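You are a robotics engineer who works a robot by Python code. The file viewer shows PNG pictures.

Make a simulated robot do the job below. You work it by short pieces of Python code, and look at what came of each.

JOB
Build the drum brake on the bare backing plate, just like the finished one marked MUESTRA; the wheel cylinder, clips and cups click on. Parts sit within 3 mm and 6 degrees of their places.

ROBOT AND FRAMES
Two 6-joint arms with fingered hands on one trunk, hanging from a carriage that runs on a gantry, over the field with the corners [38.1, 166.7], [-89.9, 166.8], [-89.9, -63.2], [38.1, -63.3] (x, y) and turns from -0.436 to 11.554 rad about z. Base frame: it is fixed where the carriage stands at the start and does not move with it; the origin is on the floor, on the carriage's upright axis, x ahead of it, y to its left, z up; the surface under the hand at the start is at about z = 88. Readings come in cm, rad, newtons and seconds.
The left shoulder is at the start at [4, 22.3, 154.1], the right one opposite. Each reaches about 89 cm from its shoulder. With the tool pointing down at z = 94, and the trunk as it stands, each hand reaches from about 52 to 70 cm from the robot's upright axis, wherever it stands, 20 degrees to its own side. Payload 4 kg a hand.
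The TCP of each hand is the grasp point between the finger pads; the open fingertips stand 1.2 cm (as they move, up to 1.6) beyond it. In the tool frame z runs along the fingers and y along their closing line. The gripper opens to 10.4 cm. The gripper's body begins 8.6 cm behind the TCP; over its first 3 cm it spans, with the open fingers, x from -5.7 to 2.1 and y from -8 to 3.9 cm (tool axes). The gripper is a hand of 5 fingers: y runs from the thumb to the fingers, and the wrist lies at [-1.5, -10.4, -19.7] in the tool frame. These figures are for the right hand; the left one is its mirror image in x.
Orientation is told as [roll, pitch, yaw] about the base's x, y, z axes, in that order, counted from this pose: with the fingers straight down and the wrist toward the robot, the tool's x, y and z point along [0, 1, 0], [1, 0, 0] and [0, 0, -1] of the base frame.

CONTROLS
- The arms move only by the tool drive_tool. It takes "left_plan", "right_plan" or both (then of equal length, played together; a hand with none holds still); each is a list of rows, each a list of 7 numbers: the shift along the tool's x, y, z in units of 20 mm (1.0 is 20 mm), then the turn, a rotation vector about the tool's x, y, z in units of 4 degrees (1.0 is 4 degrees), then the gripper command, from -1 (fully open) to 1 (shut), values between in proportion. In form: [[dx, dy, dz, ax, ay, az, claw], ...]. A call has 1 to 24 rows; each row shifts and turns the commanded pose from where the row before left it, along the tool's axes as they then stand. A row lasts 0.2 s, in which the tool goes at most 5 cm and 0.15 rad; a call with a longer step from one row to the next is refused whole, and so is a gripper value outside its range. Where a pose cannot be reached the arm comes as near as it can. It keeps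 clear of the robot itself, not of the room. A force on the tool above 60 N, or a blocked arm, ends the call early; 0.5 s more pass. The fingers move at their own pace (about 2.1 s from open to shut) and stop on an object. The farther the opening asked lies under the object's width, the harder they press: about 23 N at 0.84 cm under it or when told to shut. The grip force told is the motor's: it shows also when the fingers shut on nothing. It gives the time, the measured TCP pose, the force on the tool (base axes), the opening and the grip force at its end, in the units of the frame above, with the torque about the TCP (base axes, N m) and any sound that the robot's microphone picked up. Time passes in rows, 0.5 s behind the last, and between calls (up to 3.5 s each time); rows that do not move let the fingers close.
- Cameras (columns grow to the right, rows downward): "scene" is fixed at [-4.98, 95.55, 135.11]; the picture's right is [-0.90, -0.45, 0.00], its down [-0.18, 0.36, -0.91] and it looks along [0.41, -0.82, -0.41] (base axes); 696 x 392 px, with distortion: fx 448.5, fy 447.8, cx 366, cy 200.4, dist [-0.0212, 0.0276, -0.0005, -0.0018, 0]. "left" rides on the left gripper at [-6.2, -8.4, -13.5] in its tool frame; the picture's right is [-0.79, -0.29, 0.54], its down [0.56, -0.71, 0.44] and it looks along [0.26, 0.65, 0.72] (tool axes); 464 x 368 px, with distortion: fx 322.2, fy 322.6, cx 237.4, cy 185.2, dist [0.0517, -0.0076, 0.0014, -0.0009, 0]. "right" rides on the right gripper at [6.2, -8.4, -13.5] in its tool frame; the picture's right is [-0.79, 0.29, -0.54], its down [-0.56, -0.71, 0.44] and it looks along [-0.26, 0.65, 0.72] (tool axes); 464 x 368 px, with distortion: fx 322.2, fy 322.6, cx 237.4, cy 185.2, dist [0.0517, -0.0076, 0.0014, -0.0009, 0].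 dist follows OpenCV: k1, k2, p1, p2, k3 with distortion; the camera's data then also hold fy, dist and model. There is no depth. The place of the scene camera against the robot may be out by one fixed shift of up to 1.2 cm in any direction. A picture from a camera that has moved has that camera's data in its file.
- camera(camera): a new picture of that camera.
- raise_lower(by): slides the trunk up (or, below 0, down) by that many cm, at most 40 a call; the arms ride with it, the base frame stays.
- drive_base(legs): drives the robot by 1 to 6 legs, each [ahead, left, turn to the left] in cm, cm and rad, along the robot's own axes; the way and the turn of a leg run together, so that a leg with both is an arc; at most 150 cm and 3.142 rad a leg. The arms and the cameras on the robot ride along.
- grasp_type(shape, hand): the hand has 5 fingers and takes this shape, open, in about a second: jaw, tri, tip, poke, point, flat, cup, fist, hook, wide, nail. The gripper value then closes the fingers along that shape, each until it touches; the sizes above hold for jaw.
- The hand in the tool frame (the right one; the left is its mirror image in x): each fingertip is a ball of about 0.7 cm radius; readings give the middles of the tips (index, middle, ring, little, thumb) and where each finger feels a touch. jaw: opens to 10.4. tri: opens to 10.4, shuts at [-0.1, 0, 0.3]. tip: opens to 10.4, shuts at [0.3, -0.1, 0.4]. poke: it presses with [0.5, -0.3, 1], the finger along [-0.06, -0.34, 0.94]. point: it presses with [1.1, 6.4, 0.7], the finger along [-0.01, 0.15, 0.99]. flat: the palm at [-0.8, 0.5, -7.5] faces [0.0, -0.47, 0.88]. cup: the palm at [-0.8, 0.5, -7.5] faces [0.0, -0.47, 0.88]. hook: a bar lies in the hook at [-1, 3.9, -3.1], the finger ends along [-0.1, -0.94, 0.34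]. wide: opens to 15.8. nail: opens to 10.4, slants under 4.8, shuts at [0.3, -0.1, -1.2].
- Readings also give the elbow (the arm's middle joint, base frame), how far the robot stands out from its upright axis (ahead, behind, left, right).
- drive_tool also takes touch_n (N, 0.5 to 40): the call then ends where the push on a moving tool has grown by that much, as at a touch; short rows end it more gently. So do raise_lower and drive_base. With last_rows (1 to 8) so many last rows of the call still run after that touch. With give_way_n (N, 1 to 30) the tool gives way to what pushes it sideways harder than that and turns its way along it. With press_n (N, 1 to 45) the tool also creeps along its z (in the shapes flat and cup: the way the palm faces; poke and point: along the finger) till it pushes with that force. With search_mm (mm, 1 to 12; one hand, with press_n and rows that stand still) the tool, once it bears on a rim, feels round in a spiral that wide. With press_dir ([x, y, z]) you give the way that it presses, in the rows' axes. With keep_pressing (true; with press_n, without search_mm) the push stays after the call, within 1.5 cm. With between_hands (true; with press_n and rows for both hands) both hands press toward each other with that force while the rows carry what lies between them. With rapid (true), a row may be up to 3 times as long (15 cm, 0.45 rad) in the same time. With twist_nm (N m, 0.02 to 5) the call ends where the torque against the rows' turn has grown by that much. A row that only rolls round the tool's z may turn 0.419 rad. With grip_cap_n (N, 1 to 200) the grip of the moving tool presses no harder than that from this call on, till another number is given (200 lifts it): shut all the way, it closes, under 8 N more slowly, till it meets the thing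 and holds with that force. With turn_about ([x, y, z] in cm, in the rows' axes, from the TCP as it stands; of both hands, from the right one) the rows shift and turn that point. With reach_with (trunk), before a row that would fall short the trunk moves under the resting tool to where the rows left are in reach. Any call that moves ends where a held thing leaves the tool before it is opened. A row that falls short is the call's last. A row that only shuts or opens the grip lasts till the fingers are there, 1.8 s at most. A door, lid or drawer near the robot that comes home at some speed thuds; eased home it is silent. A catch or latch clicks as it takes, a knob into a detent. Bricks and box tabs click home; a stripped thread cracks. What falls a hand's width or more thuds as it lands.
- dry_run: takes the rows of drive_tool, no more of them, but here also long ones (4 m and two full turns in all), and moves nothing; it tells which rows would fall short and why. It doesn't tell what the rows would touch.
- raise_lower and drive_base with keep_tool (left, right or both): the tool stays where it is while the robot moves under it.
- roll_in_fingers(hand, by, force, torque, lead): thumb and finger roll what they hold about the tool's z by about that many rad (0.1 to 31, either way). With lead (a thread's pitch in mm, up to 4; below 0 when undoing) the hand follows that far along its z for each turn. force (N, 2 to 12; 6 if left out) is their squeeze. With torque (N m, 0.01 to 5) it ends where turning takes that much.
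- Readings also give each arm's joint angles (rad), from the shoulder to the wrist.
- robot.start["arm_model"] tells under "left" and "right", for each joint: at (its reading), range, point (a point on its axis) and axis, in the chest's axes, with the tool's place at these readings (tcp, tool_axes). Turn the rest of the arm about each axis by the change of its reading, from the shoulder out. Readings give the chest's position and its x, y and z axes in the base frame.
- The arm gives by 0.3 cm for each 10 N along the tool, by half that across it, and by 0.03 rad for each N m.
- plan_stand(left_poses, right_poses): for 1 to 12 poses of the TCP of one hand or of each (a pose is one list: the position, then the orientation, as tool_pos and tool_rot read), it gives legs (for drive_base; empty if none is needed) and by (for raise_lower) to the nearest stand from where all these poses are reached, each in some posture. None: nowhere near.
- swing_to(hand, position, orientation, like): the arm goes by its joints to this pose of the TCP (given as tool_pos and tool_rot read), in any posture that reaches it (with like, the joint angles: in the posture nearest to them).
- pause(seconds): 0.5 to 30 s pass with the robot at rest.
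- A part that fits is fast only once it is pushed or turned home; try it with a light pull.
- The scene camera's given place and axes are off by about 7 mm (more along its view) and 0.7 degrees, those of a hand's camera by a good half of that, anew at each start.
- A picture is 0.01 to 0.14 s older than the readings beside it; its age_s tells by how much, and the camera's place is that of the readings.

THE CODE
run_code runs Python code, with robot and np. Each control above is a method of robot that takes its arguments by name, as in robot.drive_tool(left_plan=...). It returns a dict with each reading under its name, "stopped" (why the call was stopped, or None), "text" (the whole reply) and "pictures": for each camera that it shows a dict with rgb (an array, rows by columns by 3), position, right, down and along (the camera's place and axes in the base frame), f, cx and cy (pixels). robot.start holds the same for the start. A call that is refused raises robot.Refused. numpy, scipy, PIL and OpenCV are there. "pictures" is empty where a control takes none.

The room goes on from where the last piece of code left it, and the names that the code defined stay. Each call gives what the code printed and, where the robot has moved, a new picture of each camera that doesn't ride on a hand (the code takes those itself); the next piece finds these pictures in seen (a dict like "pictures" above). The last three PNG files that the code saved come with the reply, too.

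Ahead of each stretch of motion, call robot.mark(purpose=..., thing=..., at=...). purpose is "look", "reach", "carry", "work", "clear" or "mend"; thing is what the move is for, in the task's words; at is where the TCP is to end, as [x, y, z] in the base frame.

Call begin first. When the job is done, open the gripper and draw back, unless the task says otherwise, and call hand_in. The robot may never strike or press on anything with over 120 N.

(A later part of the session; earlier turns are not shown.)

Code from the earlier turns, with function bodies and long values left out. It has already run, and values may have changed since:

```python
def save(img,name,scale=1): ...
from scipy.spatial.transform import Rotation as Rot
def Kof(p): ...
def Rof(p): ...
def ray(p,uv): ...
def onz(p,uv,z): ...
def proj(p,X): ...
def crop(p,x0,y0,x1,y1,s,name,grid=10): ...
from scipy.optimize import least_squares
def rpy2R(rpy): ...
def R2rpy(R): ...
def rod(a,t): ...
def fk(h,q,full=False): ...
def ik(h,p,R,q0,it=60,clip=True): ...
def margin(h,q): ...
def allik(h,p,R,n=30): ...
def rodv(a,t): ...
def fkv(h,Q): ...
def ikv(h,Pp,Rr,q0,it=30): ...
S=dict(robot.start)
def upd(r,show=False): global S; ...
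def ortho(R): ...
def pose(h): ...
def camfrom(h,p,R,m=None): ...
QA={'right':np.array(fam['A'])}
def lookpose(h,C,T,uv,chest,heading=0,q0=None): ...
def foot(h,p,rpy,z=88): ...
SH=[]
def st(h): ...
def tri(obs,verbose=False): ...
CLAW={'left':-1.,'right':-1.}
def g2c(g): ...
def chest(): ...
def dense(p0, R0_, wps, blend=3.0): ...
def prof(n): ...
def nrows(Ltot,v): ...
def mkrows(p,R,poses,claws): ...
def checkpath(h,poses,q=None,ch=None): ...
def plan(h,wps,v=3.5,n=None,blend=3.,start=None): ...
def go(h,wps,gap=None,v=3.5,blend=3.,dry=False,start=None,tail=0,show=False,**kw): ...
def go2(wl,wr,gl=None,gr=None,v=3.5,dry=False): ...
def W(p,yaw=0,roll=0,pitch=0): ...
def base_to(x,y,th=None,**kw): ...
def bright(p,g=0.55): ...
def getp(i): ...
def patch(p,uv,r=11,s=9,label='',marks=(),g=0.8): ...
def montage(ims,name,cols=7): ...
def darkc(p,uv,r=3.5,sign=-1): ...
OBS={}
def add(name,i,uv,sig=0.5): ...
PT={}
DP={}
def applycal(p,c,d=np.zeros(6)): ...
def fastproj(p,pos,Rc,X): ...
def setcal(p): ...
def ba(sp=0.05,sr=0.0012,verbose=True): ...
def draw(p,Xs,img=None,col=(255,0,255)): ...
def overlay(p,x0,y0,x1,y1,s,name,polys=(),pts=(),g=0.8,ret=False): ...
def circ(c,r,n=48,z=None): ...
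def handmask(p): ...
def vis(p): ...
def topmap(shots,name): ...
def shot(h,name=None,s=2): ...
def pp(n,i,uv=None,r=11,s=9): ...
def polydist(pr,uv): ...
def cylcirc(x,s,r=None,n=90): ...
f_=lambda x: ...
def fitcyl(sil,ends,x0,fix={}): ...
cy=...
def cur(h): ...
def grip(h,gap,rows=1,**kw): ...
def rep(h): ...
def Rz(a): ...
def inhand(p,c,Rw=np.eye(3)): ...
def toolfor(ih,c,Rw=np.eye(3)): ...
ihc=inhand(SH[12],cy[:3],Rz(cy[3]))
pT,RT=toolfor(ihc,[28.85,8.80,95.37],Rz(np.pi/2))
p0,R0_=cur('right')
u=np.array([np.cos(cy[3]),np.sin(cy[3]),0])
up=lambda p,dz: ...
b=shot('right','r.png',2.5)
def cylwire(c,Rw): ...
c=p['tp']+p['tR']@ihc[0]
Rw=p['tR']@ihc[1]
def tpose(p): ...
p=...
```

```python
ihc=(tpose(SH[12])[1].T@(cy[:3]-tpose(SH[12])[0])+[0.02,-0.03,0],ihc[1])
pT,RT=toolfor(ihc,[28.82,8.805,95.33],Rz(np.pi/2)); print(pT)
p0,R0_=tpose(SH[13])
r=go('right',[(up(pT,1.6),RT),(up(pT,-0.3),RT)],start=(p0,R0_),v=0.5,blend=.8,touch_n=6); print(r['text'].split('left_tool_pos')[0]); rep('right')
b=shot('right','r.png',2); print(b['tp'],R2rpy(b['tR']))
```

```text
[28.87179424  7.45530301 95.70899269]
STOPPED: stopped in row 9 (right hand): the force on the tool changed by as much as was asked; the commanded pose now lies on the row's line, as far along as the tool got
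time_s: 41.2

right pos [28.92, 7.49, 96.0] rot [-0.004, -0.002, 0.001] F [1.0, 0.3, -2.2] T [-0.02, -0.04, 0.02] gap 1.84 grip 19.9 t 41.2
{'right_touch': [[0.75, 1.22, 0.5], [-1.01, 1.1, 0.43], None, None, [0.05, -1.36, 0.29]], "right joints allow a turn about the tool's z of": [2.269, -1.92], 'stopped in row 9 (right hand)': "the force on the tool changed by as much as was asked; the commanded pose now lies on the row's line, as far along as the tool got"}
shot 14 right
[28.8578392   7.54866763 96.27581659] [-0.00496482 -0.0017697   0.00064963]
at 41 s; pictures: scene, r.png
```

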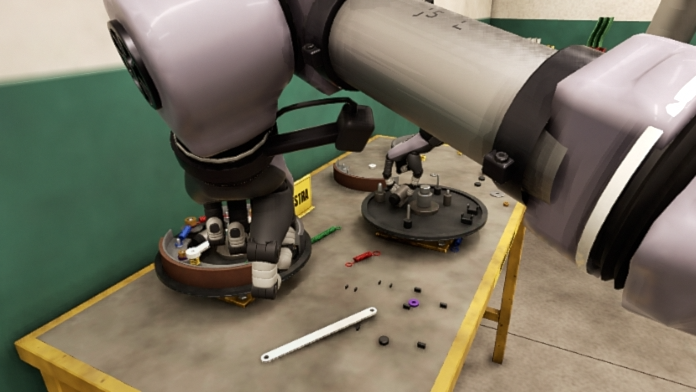

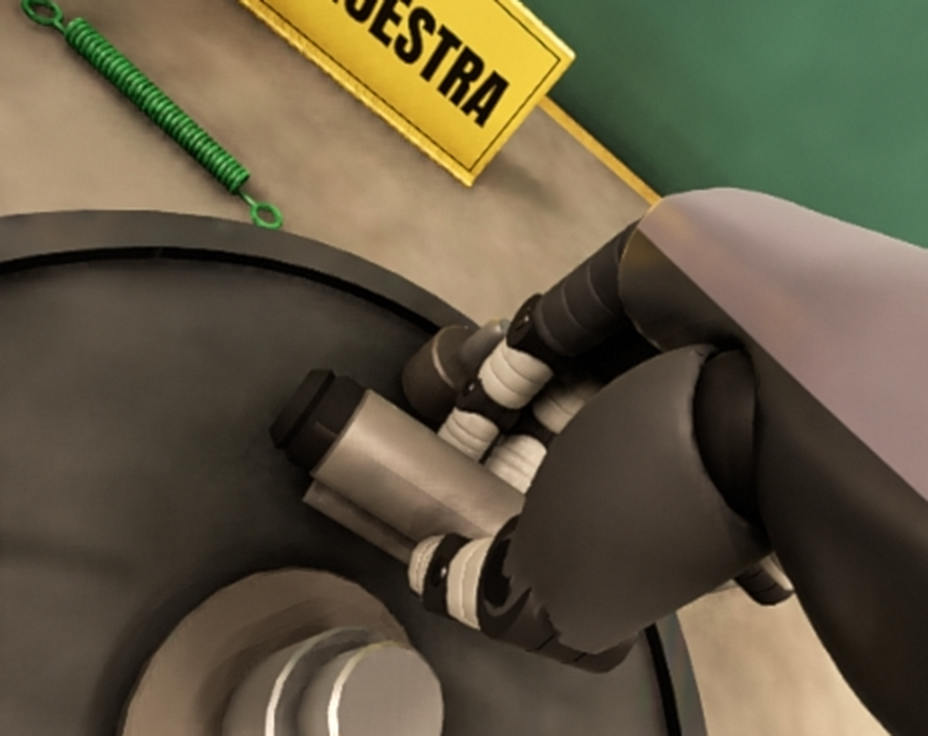

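```python
def press(h,n,rows=4,**kw):
    r=upd(robot.drive_tool(**{h+'_plan':[[0,0,0,0,0,0,CLAW[h]]]*rows},press_n=n,**kw)); rep(h); return r
robot.mark(purpose='work',thing='wheel cylinder',at=pT.tolist())
r=press('right',16,search_mm=3); print(r['text'].split('left_tool_pos')[0])
b=shot('right','r.png',2); print(b['tp'],R2rpy(b['tR']))
```

```text
STOPPED: stopped in row 4 (right hand): it sank and bears again, or is held from two sides; the commanded pose is now the measured one
right pos [29.05, 7.5, 95.42] rot [0.006, -0.002, 0.009] F [1.0, -1.4, 0.6] T [-0.03, 0.0, 0.02] gap 1.83 grip 19.9 t 43.6
{'left_mean force': [0.16, 0.06, -0.06], 'right_mean force': [-0.27, 1.5, 4.84], 'right_touch': [[0.68, 1.11, 0.43], [-1.05, 1.15, 0.33], None, None, [-0.07, -1.45, 0.29]], "right joints allow a turn about the tool's z of": [2.269, -1.745], 'the right tool went since the first touch': [0.02, 0.07, -0.04], 'heard': 'snap', 'stopped in row 4 (right hand)': 'it sank and bears again, or is held from two sides; the commanded pose is now the measured one'}
time_s: 43.6

shot 15 right
[28.93793467  7.45907167 95.54176675] [ 0.00430727 -0.00218291  0.00958668]
at 44 s; pictures: scene, r.png
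```

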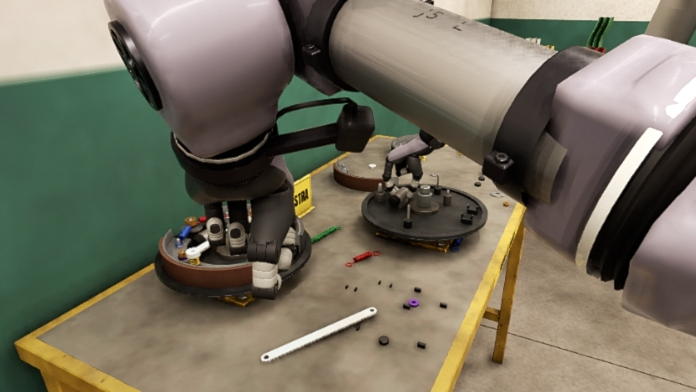

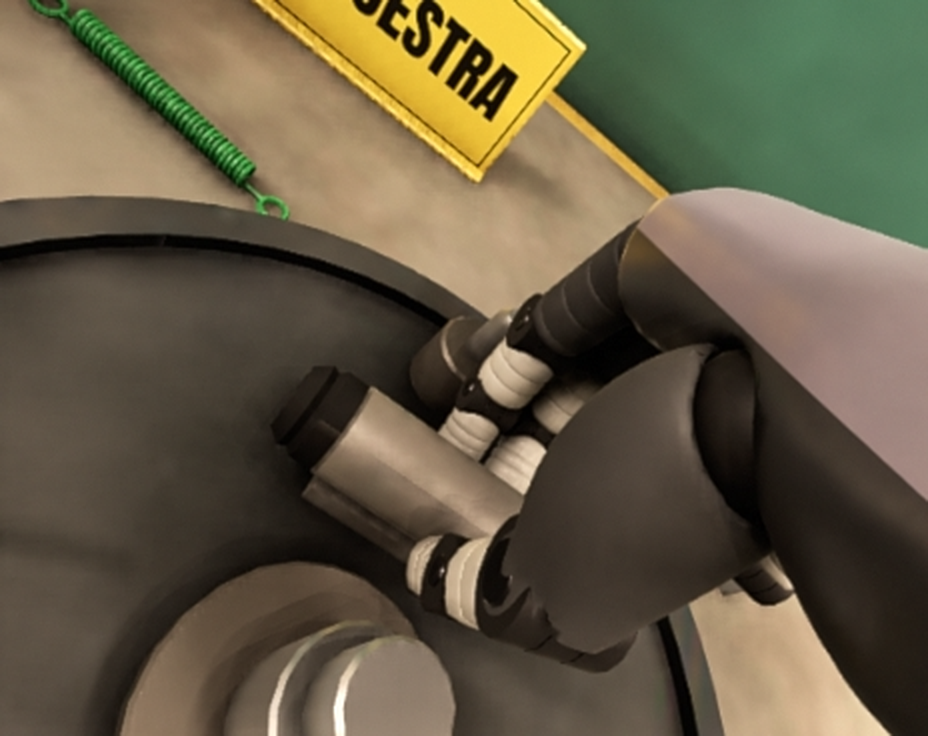

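```python
p0,R0_=cur('right')
r=go('right',[(up(p0,0.3),R0_)],start=(p0,R0_),v=0.15,touch_n=6,tail=2); rep('right')
def stands(h,poses,xs=np.arange(-40,25,3.),ys=np.arange(-40,90,3.),zs=(154,),ths=(0,),top=6,cost=0.002):
    c0,H0=chest(); out=[]
    for z in zs:
      for th in ths:
        B=np.array([(x,y,z) for x in xs for y in ys]); H=Rz(th); sc=np.full(len(B),9.)
        for p,R in poses:
            rel=(p-B)@H; idx=np.where((sc>0)&(np.linalg.norm(rel,axis=1)<105)&(rel[:,0]>5)&(rel[:,1]*(1 if h=='left' else -1)>-12))[0]
            s=np.full(len(B),-1.)
            if len(idx):
                Q,e,mg,sv=ikv(h,rel[idx],H.T@R,QA[h],25); s[idx]=np.where((e<2e-3)&(Q[:,5]<0),np.minimum(np.minimum(mg,3*sv),.35),-1)
            sc=np.minimum(sc,s)
        for b,s in zip(B,sc):
            if s>0: out.append((round(float(s-cost*np.linalg.norm(b-c0)-.05*abs(th)),3),round(float(s),2),b.tolist(),th))
    out.sort(key=lambda o:-o[0]); return out[:top]
for n,d in {'bp2':{1:(201.2,54.3),4:(129.0,44.5)}}.items():
    for i,uv in d.items(): add(n,i,uv)
for z in (89.8,90.2): print(onz(SH[1],[OBS['bhole'][1][0],(182.5,131),(244.5,72)],z).round(2).tolist())
print(onz(SH[1],[OBS['bp1'][1][0],OBS['bp2'][1][0],OBS['bp3'][1][0]],91.8).round(2))
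for o in stands('right',[W((49.5,-6.8,90.3),1.4),W((49.5,-6.8,104),1.4),W((23,19,104),1.57),W((23,19,95.5),1.57)],zs=(148,154)): print(o)
```

```text
right pos [29.03, 7.5, 95.46] rot [0.006, -0.002, 0.009] F [1.4, -1.6, -5.0] T [-0.03, -0.03, 0.02] gap 1.86 grip 20.0 t 44.6
{'left_mean force': [0.34, -0.3, 0.43], 'right_mean force': [1.82, -1.45, -3.99], 'right_touch': [[0.72, 1.19, 0.42], [-0.97, 1.11, 0.37], None, None, [0.04, -1.38, 0.28]], "right joints allow a turn about the tool's z of": [2.269, -1.745]}
[[49.42, -7.61, 89.8], [40.25, -12.21, 89.8], [55.54, -15.89, 89.8]]
[[49.13, -7.69, 90.2], [40.04, -12.25, 90.2], [55.19, -15.89, 90.2]]
[[ 55.55 -12.68  91.8 ]
 [ 52.2   -8.9   91.8 ]
 [ 40.3   -9.97  91.8 ]]
(0.087, 0.14, [5.0, 32.0, 154.0], 0)
(0.062, 0.12, [8.0, 32.0, 154.0], 0)
(0.041, 0.1, [8.0, 35.0, 154.0], 0)
(0.036, 0.1, [8.0, 38.0, 154.0], 0)
(0.02, 0.09, [11.0, 32.0, 154.0], 0)
(0.006, 0.07, [11.0, 41.0, 154.0], 0)
at 45 s; pictures: scene
```

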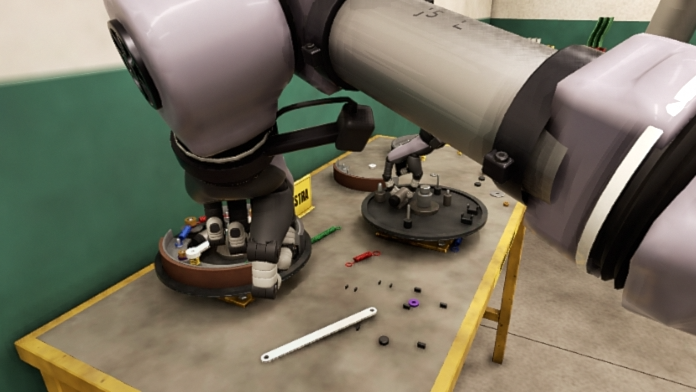

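```python
robot.mark(purpose='clear',thing='wheel cylinder',at=[28.9,7.5,102])
grip('right',3.3)
p0,R0_=pose('right')
go('right',[(up(p0,6.0),R0_)],start=(p0,R0_),v=2.5)
robot.mark(purpose='reach',thing='brown brake shoe',at=[49.4,-7.2,90.4])
yb=np.radians(76.5)
go('right',[W((22,11,105),yb)],gap=6.2); rep('right')
b=shot('right','r0.png',2)
base_to(5.2,17.5); rep('right')
b=shot('right','r.png',2.5); print(b['tp'],S['right_fingertips'])
```

```text
right pos [22.03, 10.89, 105.0] rot [-0.001, 0.003, 1.335] F [0.6, 0.6, -0.8] T [0.0, 0.0, 0.01] gap 6.09 grip 0.0 t 50.8
{"right joints allow a turn about the tool's z of": [1.571, -0.524]}
shot 16 right
right pos [49.36, -7.06, 104.94] rot [0.001, 0.001, 1.335] F [-0.3, 0.1, -0.1] T [0.0, 0.0, 0.0] gap 6.09 grip 0.1 t 53.0
shot 17 right
[ 49.21020195  -7.08374254 105.09093359] [[0.81, 3.78, 0.39], [-1.05, 3.86, 0.42], [-2.64, -0.8, -5.49], [-4.15, -0.93, -6.15], [-0.03, -3.9, 0.29]]
at 53 s; pictures: scene, r0.png, r.png
```

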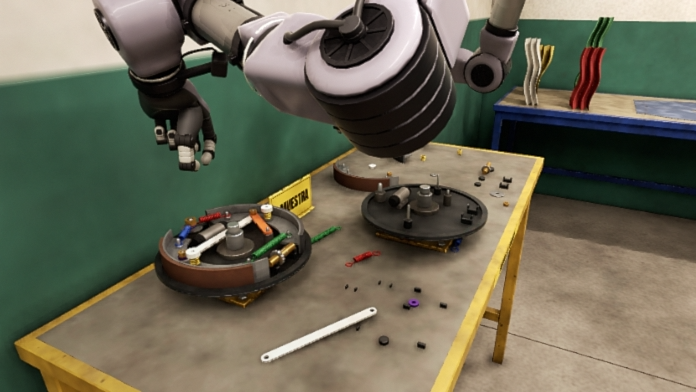

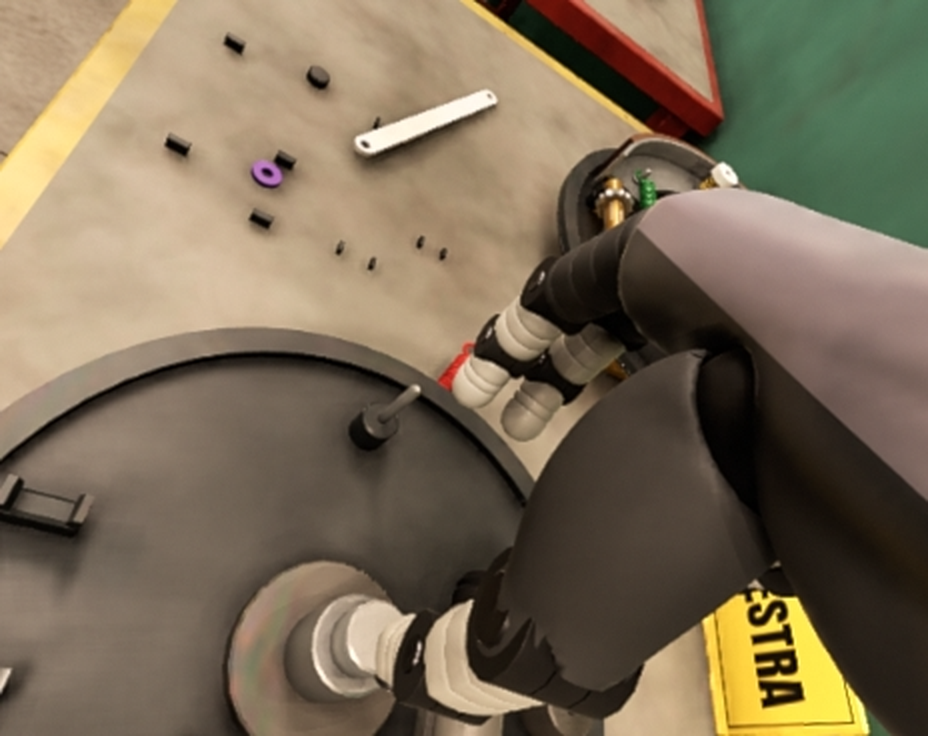

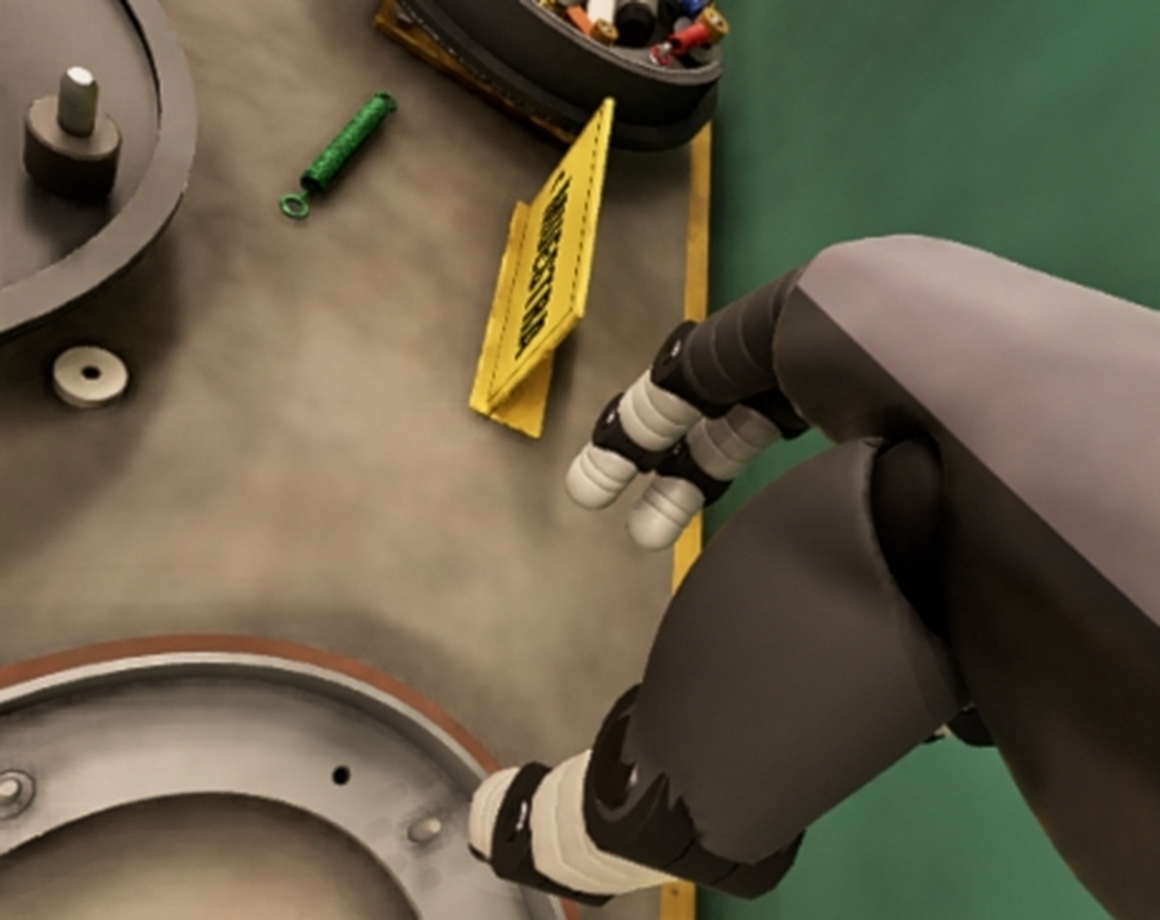

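```python
ims=[pp('pinL',16),pp('purple',16),pp('sA',16),pp('sB',16),pp('anchor',17),pp('gloop1',17),pp('m_anchor',17),pp('bhole',17,(136,310)),pp('bp3',17,(5,317)),pp('bp2',17,(172,331)),pp('cup1',17,(36.5,149)),pp('m_clipR',17),pp('gloop2',17,(154,41)),pp('gloop2',13,(15,34)),pp('gloop2',5,(335,225.5)),pp('gloop1',14),pp('gloop2',14,(21,6))]
montage(ims,'a.png')
crop(bright(SH[17]),0,245,240,368,6,'b.png')
```

```text
at 53 s; pictures: a.png, b.png
```

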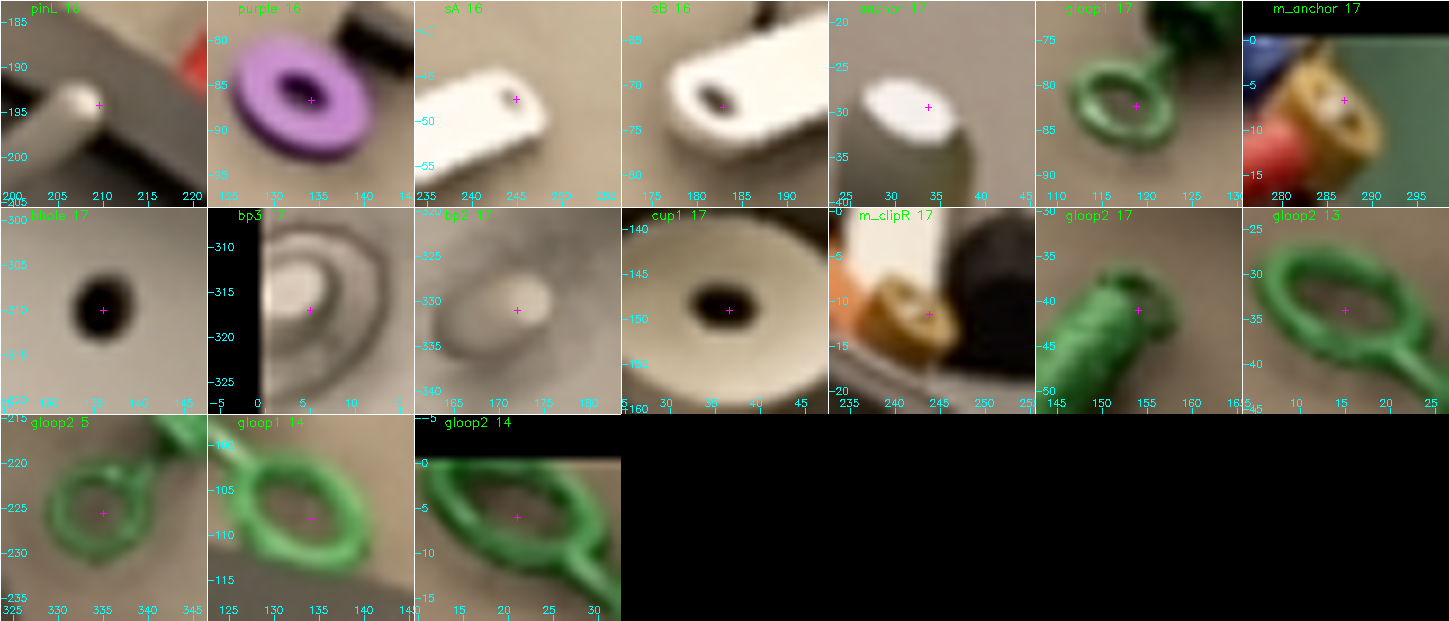

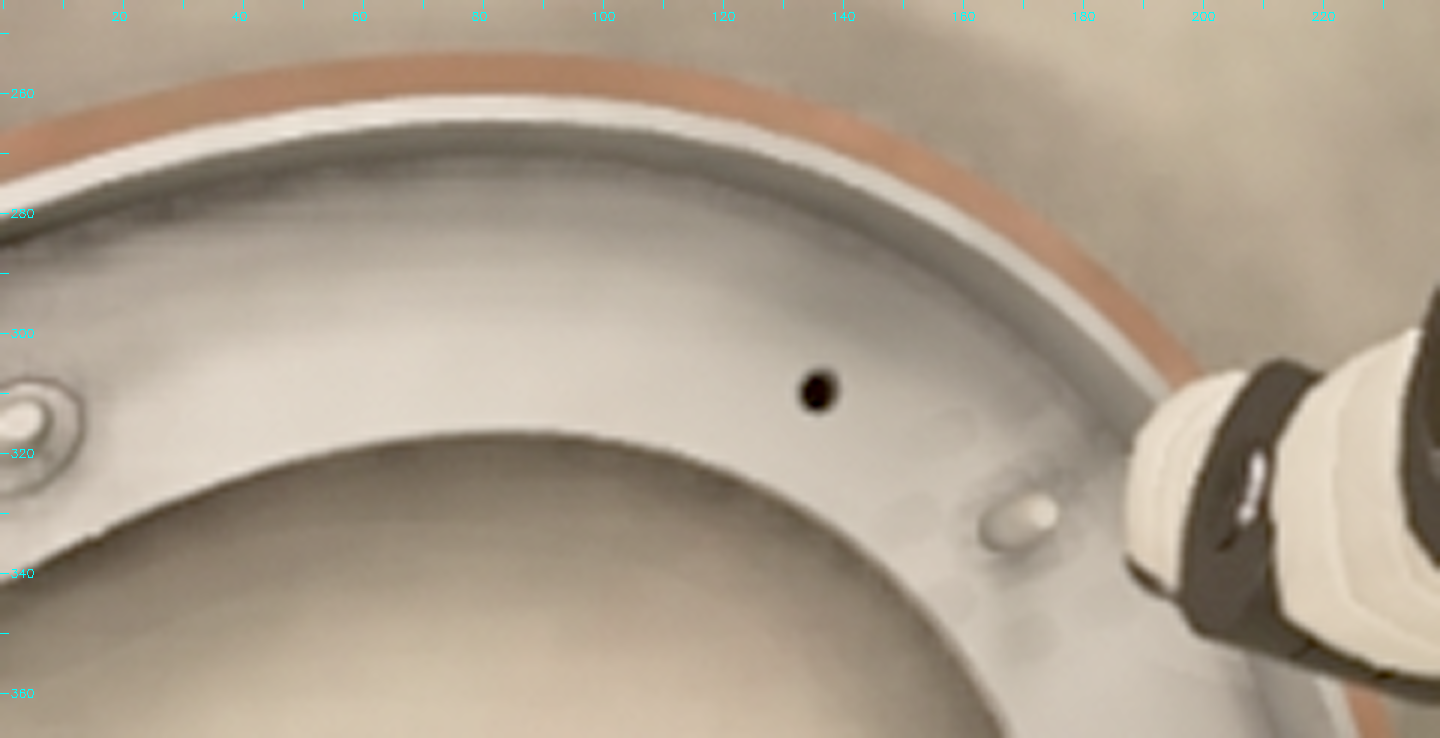

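```python
for n,i,uv,sg in [('pinL',16,(207.7,193.8),.5),('purple',16,(133.3,85.7),.4),('sA',16,(244.5,47.6),.4),('sB',16,(182.1,71.7),.4),('anchor',17,(31.9,29.8),.5),('gloop1',17,(117.2,81.9),.5),('m_anchor',17,(285.6,6.6),.6),('bhole',17,(135.8,309.7),.3),('bp3',17,(3.2,314.8),.6),('bp2',17,(173.0,329.7),.5),('cup1',17,(35.9,148.7),.3),('m_clipR',17,(242,10.8),.6),('gloop2',13,(14.3,33.3),.6),('gloop2',5,(334.4,225.3),.5),('gloop1',14,(132.7,107.3),.6),('gloop2',14,(20.6,4.3),.7)]: add(n,i,uv,sg)
ba(sp=0.08,sr=0.0015,verbose=['b','anchor','lev','pin','hub','gl'])
zw=PT['bhole'][2]
def fitcirc(X):
    A=np.c_[2*X[:,:2],np.ones(len(X))]; s=np.linalg.lstsq(A,(X[:,:2]**2).sum(1),rcond=None)[0]; return s[:2].round(2),np.sqrt(s[2]+s[:2]@s[:2]).round(2)
inner=onz(SH[17],[(2,341),(40,323),(85,316.3),(125,324.5),(150,343),(166,365)],zw); print('inner',fitcirc(inner))
cB=fitcirc(inner)[0]
for z in (91.3,91.6,91.9):
    print(z,fitcirc(onz(SH[17],[(2,266),(40,256.5),(85,253),(130,260.5),(170,280),(199,305),(231,363)],z)),fitcirc(onz(SH[17],[(2,280.3),(40,269),(85,264.7),(130,271),(170,292),(190,311),(222,363)],z)))
print('cup1',onz(SH[17],OBS['cup1'][17][0],89.04))
```

```text
cost 25.4 n 140
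left [0.02 0.22 0.15] [0.16 0.08 0.09] +- [0.15 0.15 0.12] [0.16 0.17 0.14]
right [ 0.12 -0.02 -0.42] [0.04 0.18 0.28] +- [0.13 0.09 0.14] [0.1  0.11 0.08]
scene [ 0.37 -0.37 -0.96] [-0.13  0.26 -0.12] +- [0.21 0.27 0.16] [0.13 0.11 0.14]
bhole [48.94 -7.8  90.49] +- [0.12 0.07 0.27] {1: [0.1, 0.0], 4: [-0.1, -0.0], 17: [-0.0, 0.0]}
pinR [23.06 -0.86 98.22] +- [0.05 0.06 0.17] {1: [-0.1, 0.3], 6: [0.3, 0.1], 'S': [0.5, 0.3], 10: [-0.2, -0.2]}
bp1 [ 55.48 -12.77  91.85] +- [0.18 0.09 0.26] {1: [0.1, 0.3], 3: [0.0, -0.2], 4: [-0.1, -0.0]}
bp3 [40.36 -9.98 91.7 ] +- [0.07 0.07 0.25] {1: [-0.1, -0.0], 4: [0.1, -0.0], 17: [-0.0, 0.0]}
hub [23.09  8.78 98.65] +- [0.08 0.14 0.18] {6: [-0.2, 0.0], 'S': [-0.2, -0.2]}
anchor [33.82  8.82 97.4 ] +- [0.06 0.07 0.17] {6: [0.5, -0.1], 'S': [-0.0, 0.4], 13: [-0.1, 0.3], 17: [-0.0, -0.0]}
lev [19.05  4.19 96.93] +- [0.05 0.06 0.17] {6: [0.1, -0.1], 'S': [-0.0, 0.0], 10: [-0.0, -0.1], 8: [-0.1, 0.1]}
gloop1 [40.3  17.19 88.39] +- [0.07 0.06 0.17] {5: [0.2, 0.0], 'S': [-0.3, 0.1], 9: [-0.6, -0.2], 13: [-0.2, 0.2], 17: [0.1, -0.0], 14: [0.2, 0.0]}
pinL [23.   18.47 98.21] +- [0.07 0.09 0.18] {8: [-0.1, 0.1], 'S': [0.3, 0.1], 16: [0.2, -0.0]}
bp2 [51.73 -9.05 92.45] +- [0.18 0.08 0.32] {1: [0.1, -0.3], 4: [0.1, 0.4], 17: [0.0, -0.1]}
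gloop2 [42.28 28.12 88.43] +- [0.1  0.08 0.22] {13: [0.1, -0.2], 5: [0.0, 0.0], 14: [-0.0, 0.2]}
{3: ([-0.04, -0.02, -0.01], [-0.01, 0.02, -0.01]), 4: ([-0.0, 0.03, 0.04], [0.0, 0.0, 0.04]), 5: ([-0.01, 0.01, 0.0], [0.01, 0.0, -0.01]), 6: ([0.0, -0.03, 0.03], [0.0, -0.01, 0.02]), 8: ([-0.13, 0.0, -0.05], [0.02, 0.04, -0.03]), 9: ([-0.02, -0.05, -0.05], [-0.02, 0.03, 0.01])}
inner (array([ 46.7 , -16.91]), np.float64(8.06))
91.3 (array([ 46.91, -17.56]), np.float64(13.26)) (array([ 46.97, -17.54]), np.float64(12.34))
91.6 (array([ 46.85, -17.53]), np.float64(13.12)) (array([ 46.9, -17.5]), np.float64(12.2))
91.9 (array([ 46.79, -17.49]), np.float64(12.98)) (array([ 46.84, -17.46]), np.float64(12.07))
cup1 [36.69441166  4.0633282  89.04      ]
at 53 s; pictures: none, as the robot has not moved
```

```python
CM=(PT['m_cupL'][:2]+PT['m_cupR'][:2])/2; print(CM,PT['m_hub'])
for n in PT:
    if n.startswith('m_'): print(n,(PT[n]-[*CM,0]).round(2))
C0=(PT['pinL'][:2]+PT['pinR'][:2])/2; print(C0)
for n in ['anchor','lev','pinL','pinR','hub','stud1','stud2']: print(n,(PT[n]-[*C0,0]).round(2))
ZT=88.27
def fitrigid(model,obs,x0,zfix=None):
    # model: name->xyz in the part frame; obs: list (name,shot,uv)
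    def f(x):
        R=Rz(x[2]); z=x[3] if zfix is None else zfix
        return np.concatenate([proj(getp(i),R@np.array(model[n])+[x[0],x[1],z])-uv for n,i,uv in obs])
    s=least_squares(f,x0); print(s.x[:2].round(2),np.degrees(s.x[2]).round(2),s.x[3].round(2),s.fun.round(1)); return s.x
SHB={'bhole':(0,9.68,2.15),'bp1':(7.35,6.25,3.55),'bp3':(-7.93,5.6,3.3),'bp2':(3.23,9.23,3.8)}
xb=fitrigid(SHB,[(n,i,o[0]) for n in SHB for i,o in OBS[n].items()],[46.7,-17.2,-.23,ZT])
def arc(x,r,z,a0=20,a1=160,n=50):
    a=np.radians(np.linspace(a0,a1,n))+x[2]; return np.c_[x[0]+r*np.cos(a),x[1]+r*np.sin(a),np.full(n,x[3]+z)]
for z in (3.6,3.9,4.2):
    print(z,[np.linalg.norm(onz(SH[17],uv,xb[3]+z)[:,:2]-xb[:2],axis=1).round(2) for uv in ([(2,266),(40,256.5),(85,253),(130,260.5),(170,280),(199,305),(231,363)],[(2,280.3),(40,269),(85,264.7),(130,271),(170,292),(190,311),(222,363)])],np.linalg.norm(onz(SH[1],[(236,39),(215,35.3),(180,44),(155,70),(146.5,100)],xb[3]+z)[:,:2]-xb[:2],axis=1).round(2))
print(np.linalg.norm(onz(SH[17],[(2,341),(40,323),(85,316.3),(125,324.5),(150,343),(166,365)],xb[3]+2.15)[:,:2]-xb[:2],axis=1).round(2))
for uv in [(182.5,131),(244.5,72)]:
    q=Rz(-xb[2])@(onz(SH[1],uv,xb[3]+2.15)-[xb[0],xb[1],0]); print(q.round(2),np.degrees(np.arctan2(q[1],q[0])))
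```

```text
[47.99218761 41.75316025] [48.03378655 41.6893437  98.66038286]
m_anchor [1.072e+01 3.000e-02 9.734e+01]
m_pinBlue [ 7.39  6.27 96.88]
m_pinRed [ 7.36 -6.21 96.9 ]
m_hub [ 4.000e-02 -6.000e-02  9.866e+01]
m_cupR [-2.000e-02 -9.710e+00  9.828e+01]
m_cupL [2.000e-02 9.710e+00 9.828e+01]
m_clipR [ 3.22 -9.21 96.97]
m_clipL [ 3.25  9.21 96.96]
m_lev [-3.99 -4.61 96.8 ]
m_gR [-7.93 -5.59 96.56]
m_gL [-7.92  5.59 96.59]
[23.03101507  8.80209991]
anchor [1.079e+01 2.000e-02 9.740e+01]
lev [-3.99 -4.61 96.93]
pinL [-3.000e-02  9.660e+00  9.821e+01]
pinR [ 3.000e-02 -9.660e+00  9.822e+01]
hub [ 6.000e-02 -2.000e-02  9.865e+01]
stud1 [ 5.77  1.4  93.85]
stud2 [ 5.77 -1.44 93.85]
[ 46.79 -17.22] -13.04 88.32 [ 0.2 -0.1 -0.1 -0.2  0.3  0.1 -0.   0.8 -0.3  0.5 -0.2  0.6 -0.3  0.4
 -0.1  0.5 -0.6  0.1 -0.  -0.5 -0.1  0.2  1.9 -0.2]
3.6 [array([12.74, 12.75, 12.76, 12.71, 12.67, 12.77, 12.83]), array([11.8 , 11.85, 11.85, 11.89, 11.83, 11.8 , 12.02])] [12.69 12.79 12.58 12.43 12.66]
3.9 [array([12.66, 12.67, 12.67, 12.6 , 12.54, 12.62, 12.66]), array([11.74, 11.78, 11.76, 11.79, 11.71, 11.67, 11.85])] [12.4  12.54 12.41 12.38 12.68]
4.2 [array([12.59, 12.59, 12.57, 12.5 , 12.42, 12.48, 12.48]), array([11.68, 11.71, 11.68, 11.69, 11.59, 11.54, 11.69])] [12.12 12.29 12.25 12.33 12.7 ]
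[8.32 8.41 8.37 8.36 8.27 8.24]
[-7.81  3.23 90.47] 157.54684951431668
[ 7.68  3.1  90.47] 21.9835369496373
at 53 s; pictures: none, as the robot has not moved
```

```python
yb=xb[2]+np.pi/2; nb=np.array([np.cos(yb),np.sin(yb),0])
pg=np.array([xb[0],xb[1],90.45])+nb*10.52; print(pg)
go('right',[W(up(pg,6),yb),W(pg,yb)],start=tpose(SH[17]),v=3); rep('right')
b=shot('right','r0.png',2.5)
r=grip('right',0,grip_cap_n=23); rep('right')
b=shot('right','r.png',2.5); print(b['tp'],S['right_fingertips'])
crop(bright(SH[18],.5),0,0,200,140,7,'a.png')
```

```text
[49.16162307 -6.97578739 90.45      ]
right pos [49.08, -7.07, 90.27] rot [-0.001, -0.002, 1.344] F [1.0, 0.0, 0.0] T [-0.02, -0.01, 0.02] gap 6.09 grip 0.2 t 55.8
{"right joints allow a turn about the tool's z of": [2.094, -1.047]}
shot 18 right
right pos [49.1, -7.06, 90.25] rot [-0.001, -0.004, 1.345] F [-0.1, 0.6, -0.3] T [0.02, -0.04, 0.08] gap 3.51 grip 22.8 t 57.5
{'left_mean force': [0.28, 0.0, -0.08], 'right_mean force': [0.26, 0.49, 0.08], 'right_touch': [[0.7, 2.08, 0.45], [-0.93, 2.08, 0.43], None, None, [0.01, -2.08, 0.21]], "right joints allow a turn about the tool's z of": [2.094, -1.047]}
shot 19 right
[49.08851354 -6.74683286 90.4328967 ] [[0.81, 2.53, 0.27], [-1.07, 2.55, 0.48], [-2.61, -0.66, -6.01], [-4.19, -0.97, -6.6], [-0.13, -2.68, 0.24]]
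at 57 s; pictures: scene, r0.png, r.png, a.png
```

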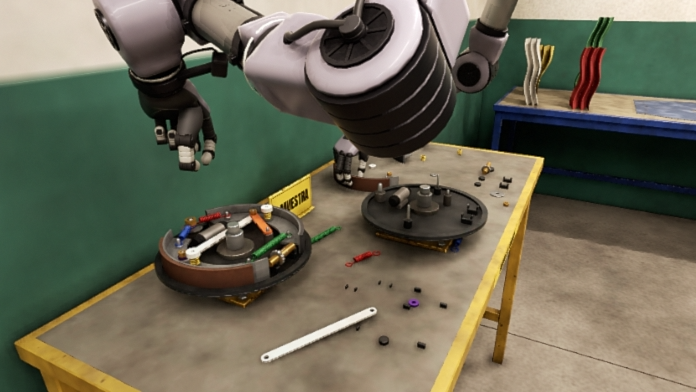

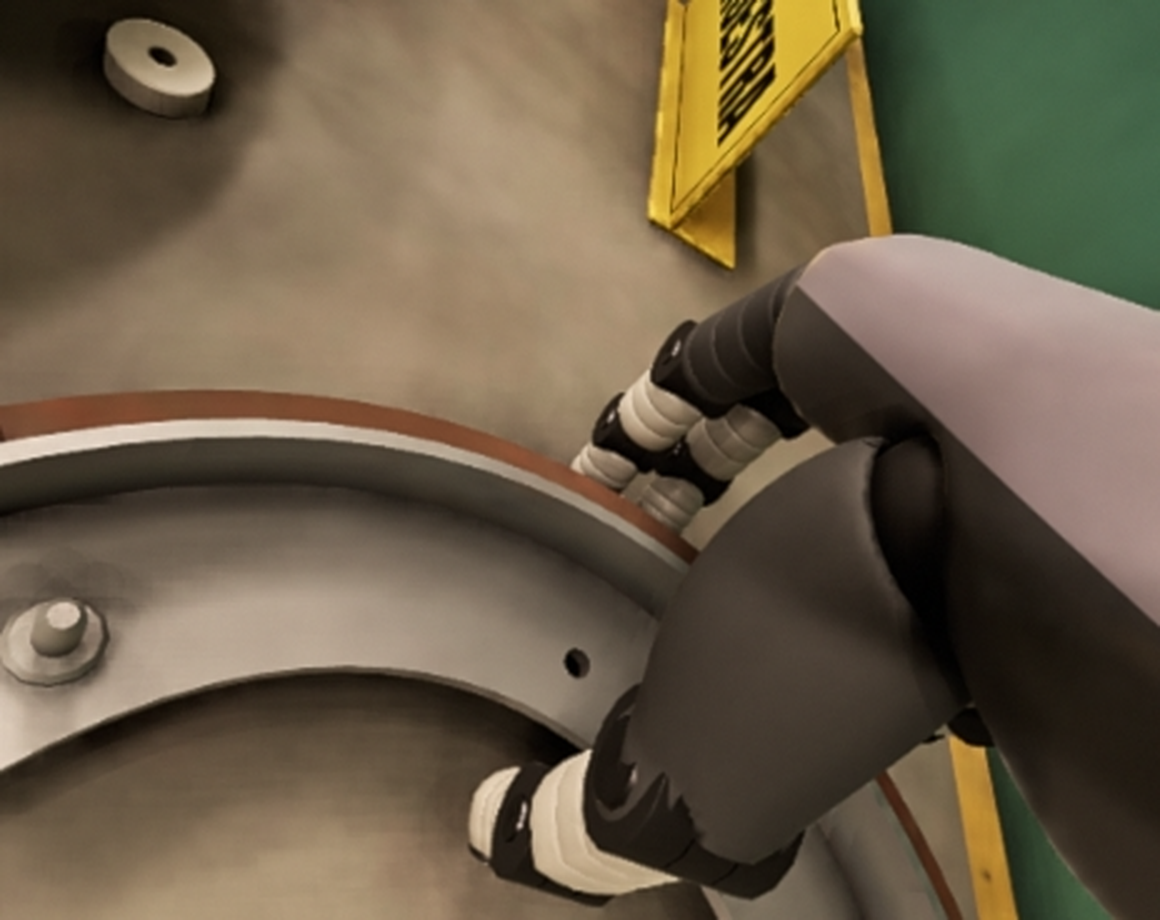

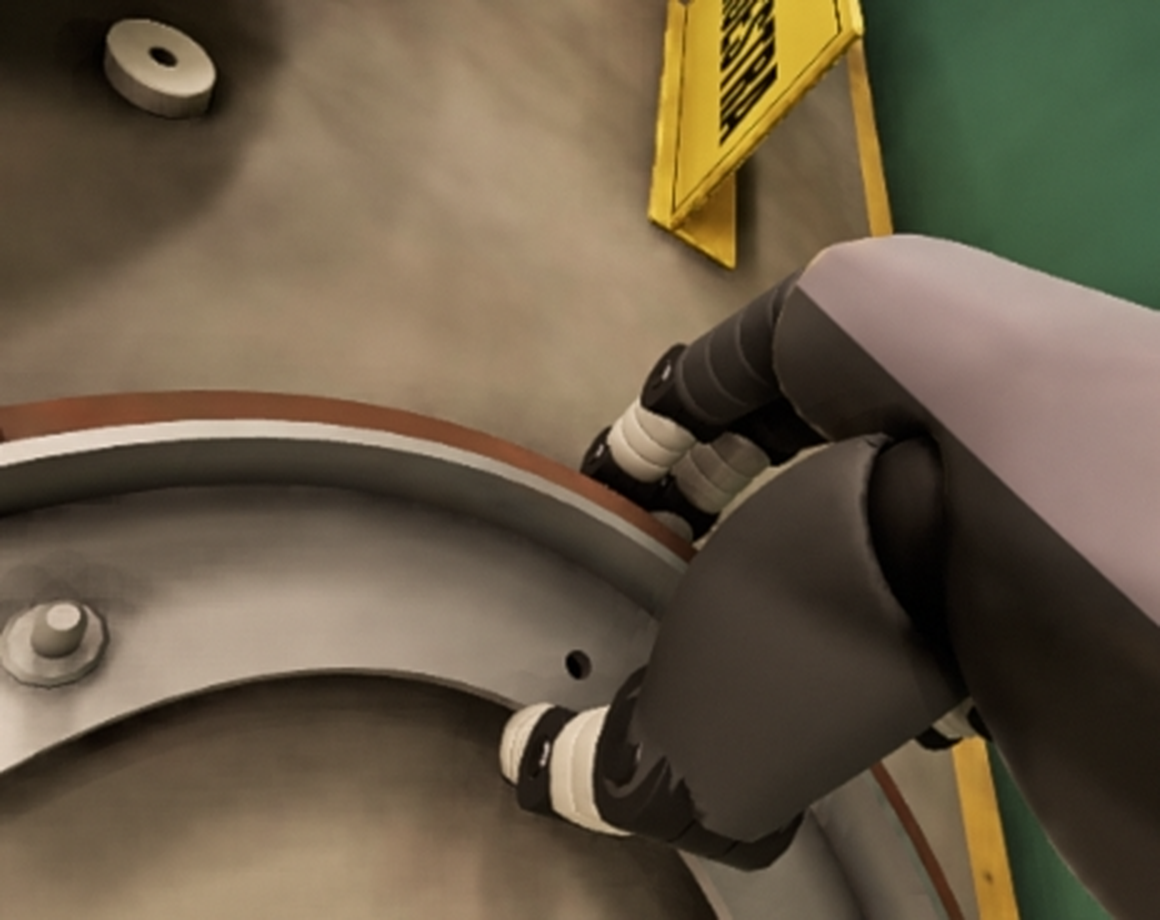

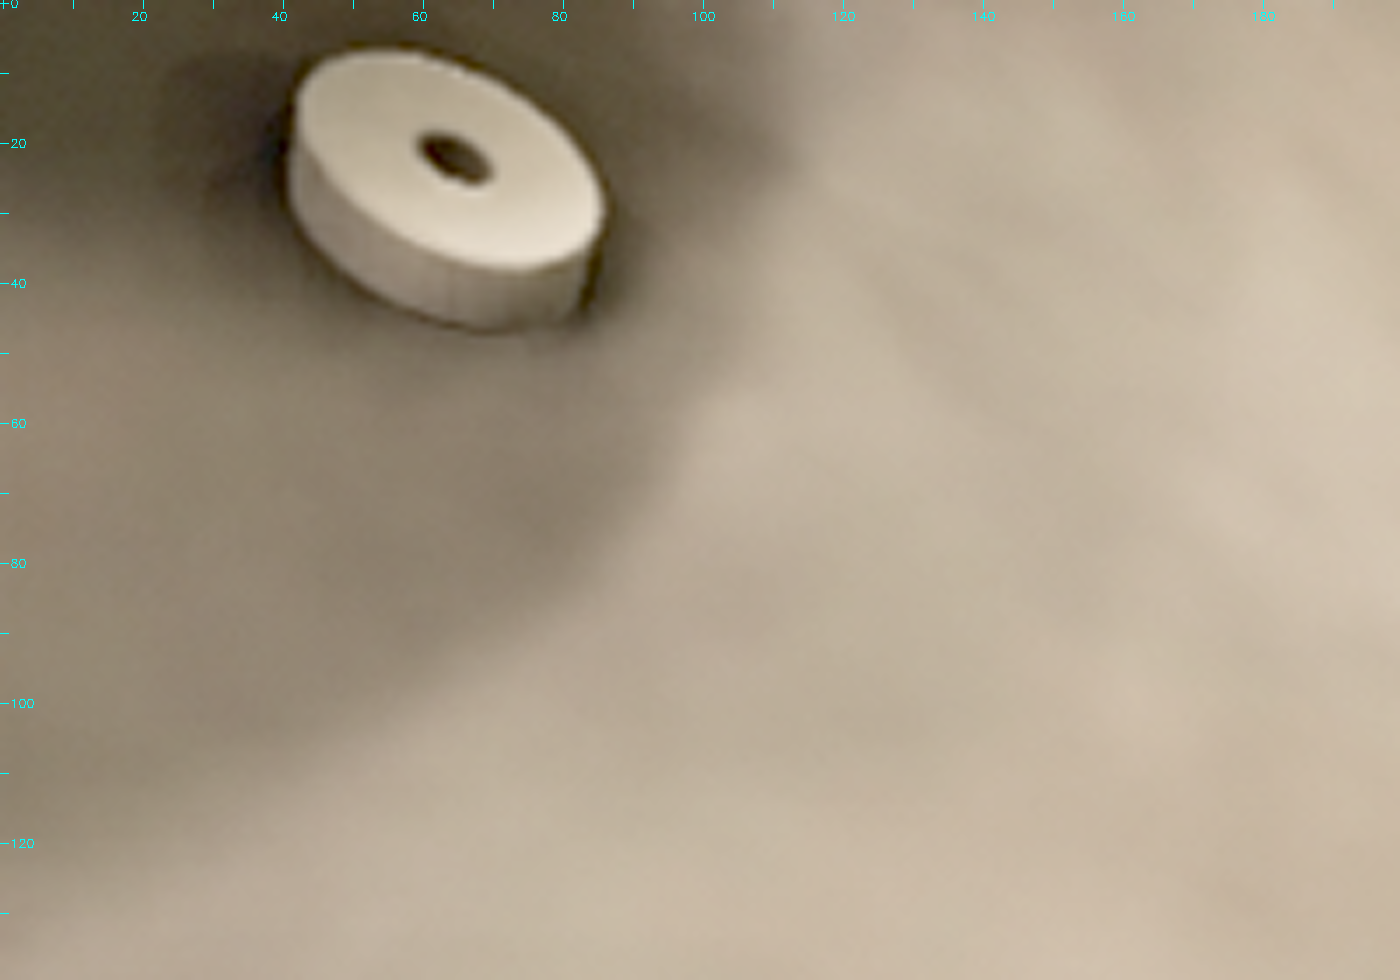

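```python
robot.mark(purpose='carry',thing='brown brake shoe',at=[23.03,19.3,95.5])
p0,R0_=pose('right')
go('right',[(up(p0,12.3),R0_)],start=(p0,R0_),v=2.5,tail=2); rep('right')
b=shot('right','r.png',2.5)
ims=[pp('bhole',18,(230.5,265)),pp('bp3',18,(25,245)),pp('cup1',18,(64.7,22)),pp('bhole',19,(231,265.5)),pp('bp3',19,(25,245)),pp('bhole',20,(231,265.5)),pp('bp3',20,(25,245)),pp('anchor',20),pp('gloop1',20),pp('cup1',20,proj(SH[20],[36.69,4.06,89.04]))]
montage(ims,'a.png',5)
```

```text
right pos [49.22, -6.83, 102.7] rot [0.001, -0.007, 1.344] F [-0.3, -0.8, -6.5] T [0.09, -0.01, -0.02] gap 3.31 grip 22.8 t 59.6
{'left_mean force': [0.09, 0.37, 0.03], 'right_mean force': [0.29, -0.31, -5.77], 'right_touch': [[0.72, 2.02, 0.39], [-0.93, 1.98, 0.38], None, None, [-0.01, -2.22, 0.29]], "right joints allow a turn about the tool's z of": [1.571, -0.698]}
shot 20 right
at 60 s; pictures: scene, r.png, a.png
```

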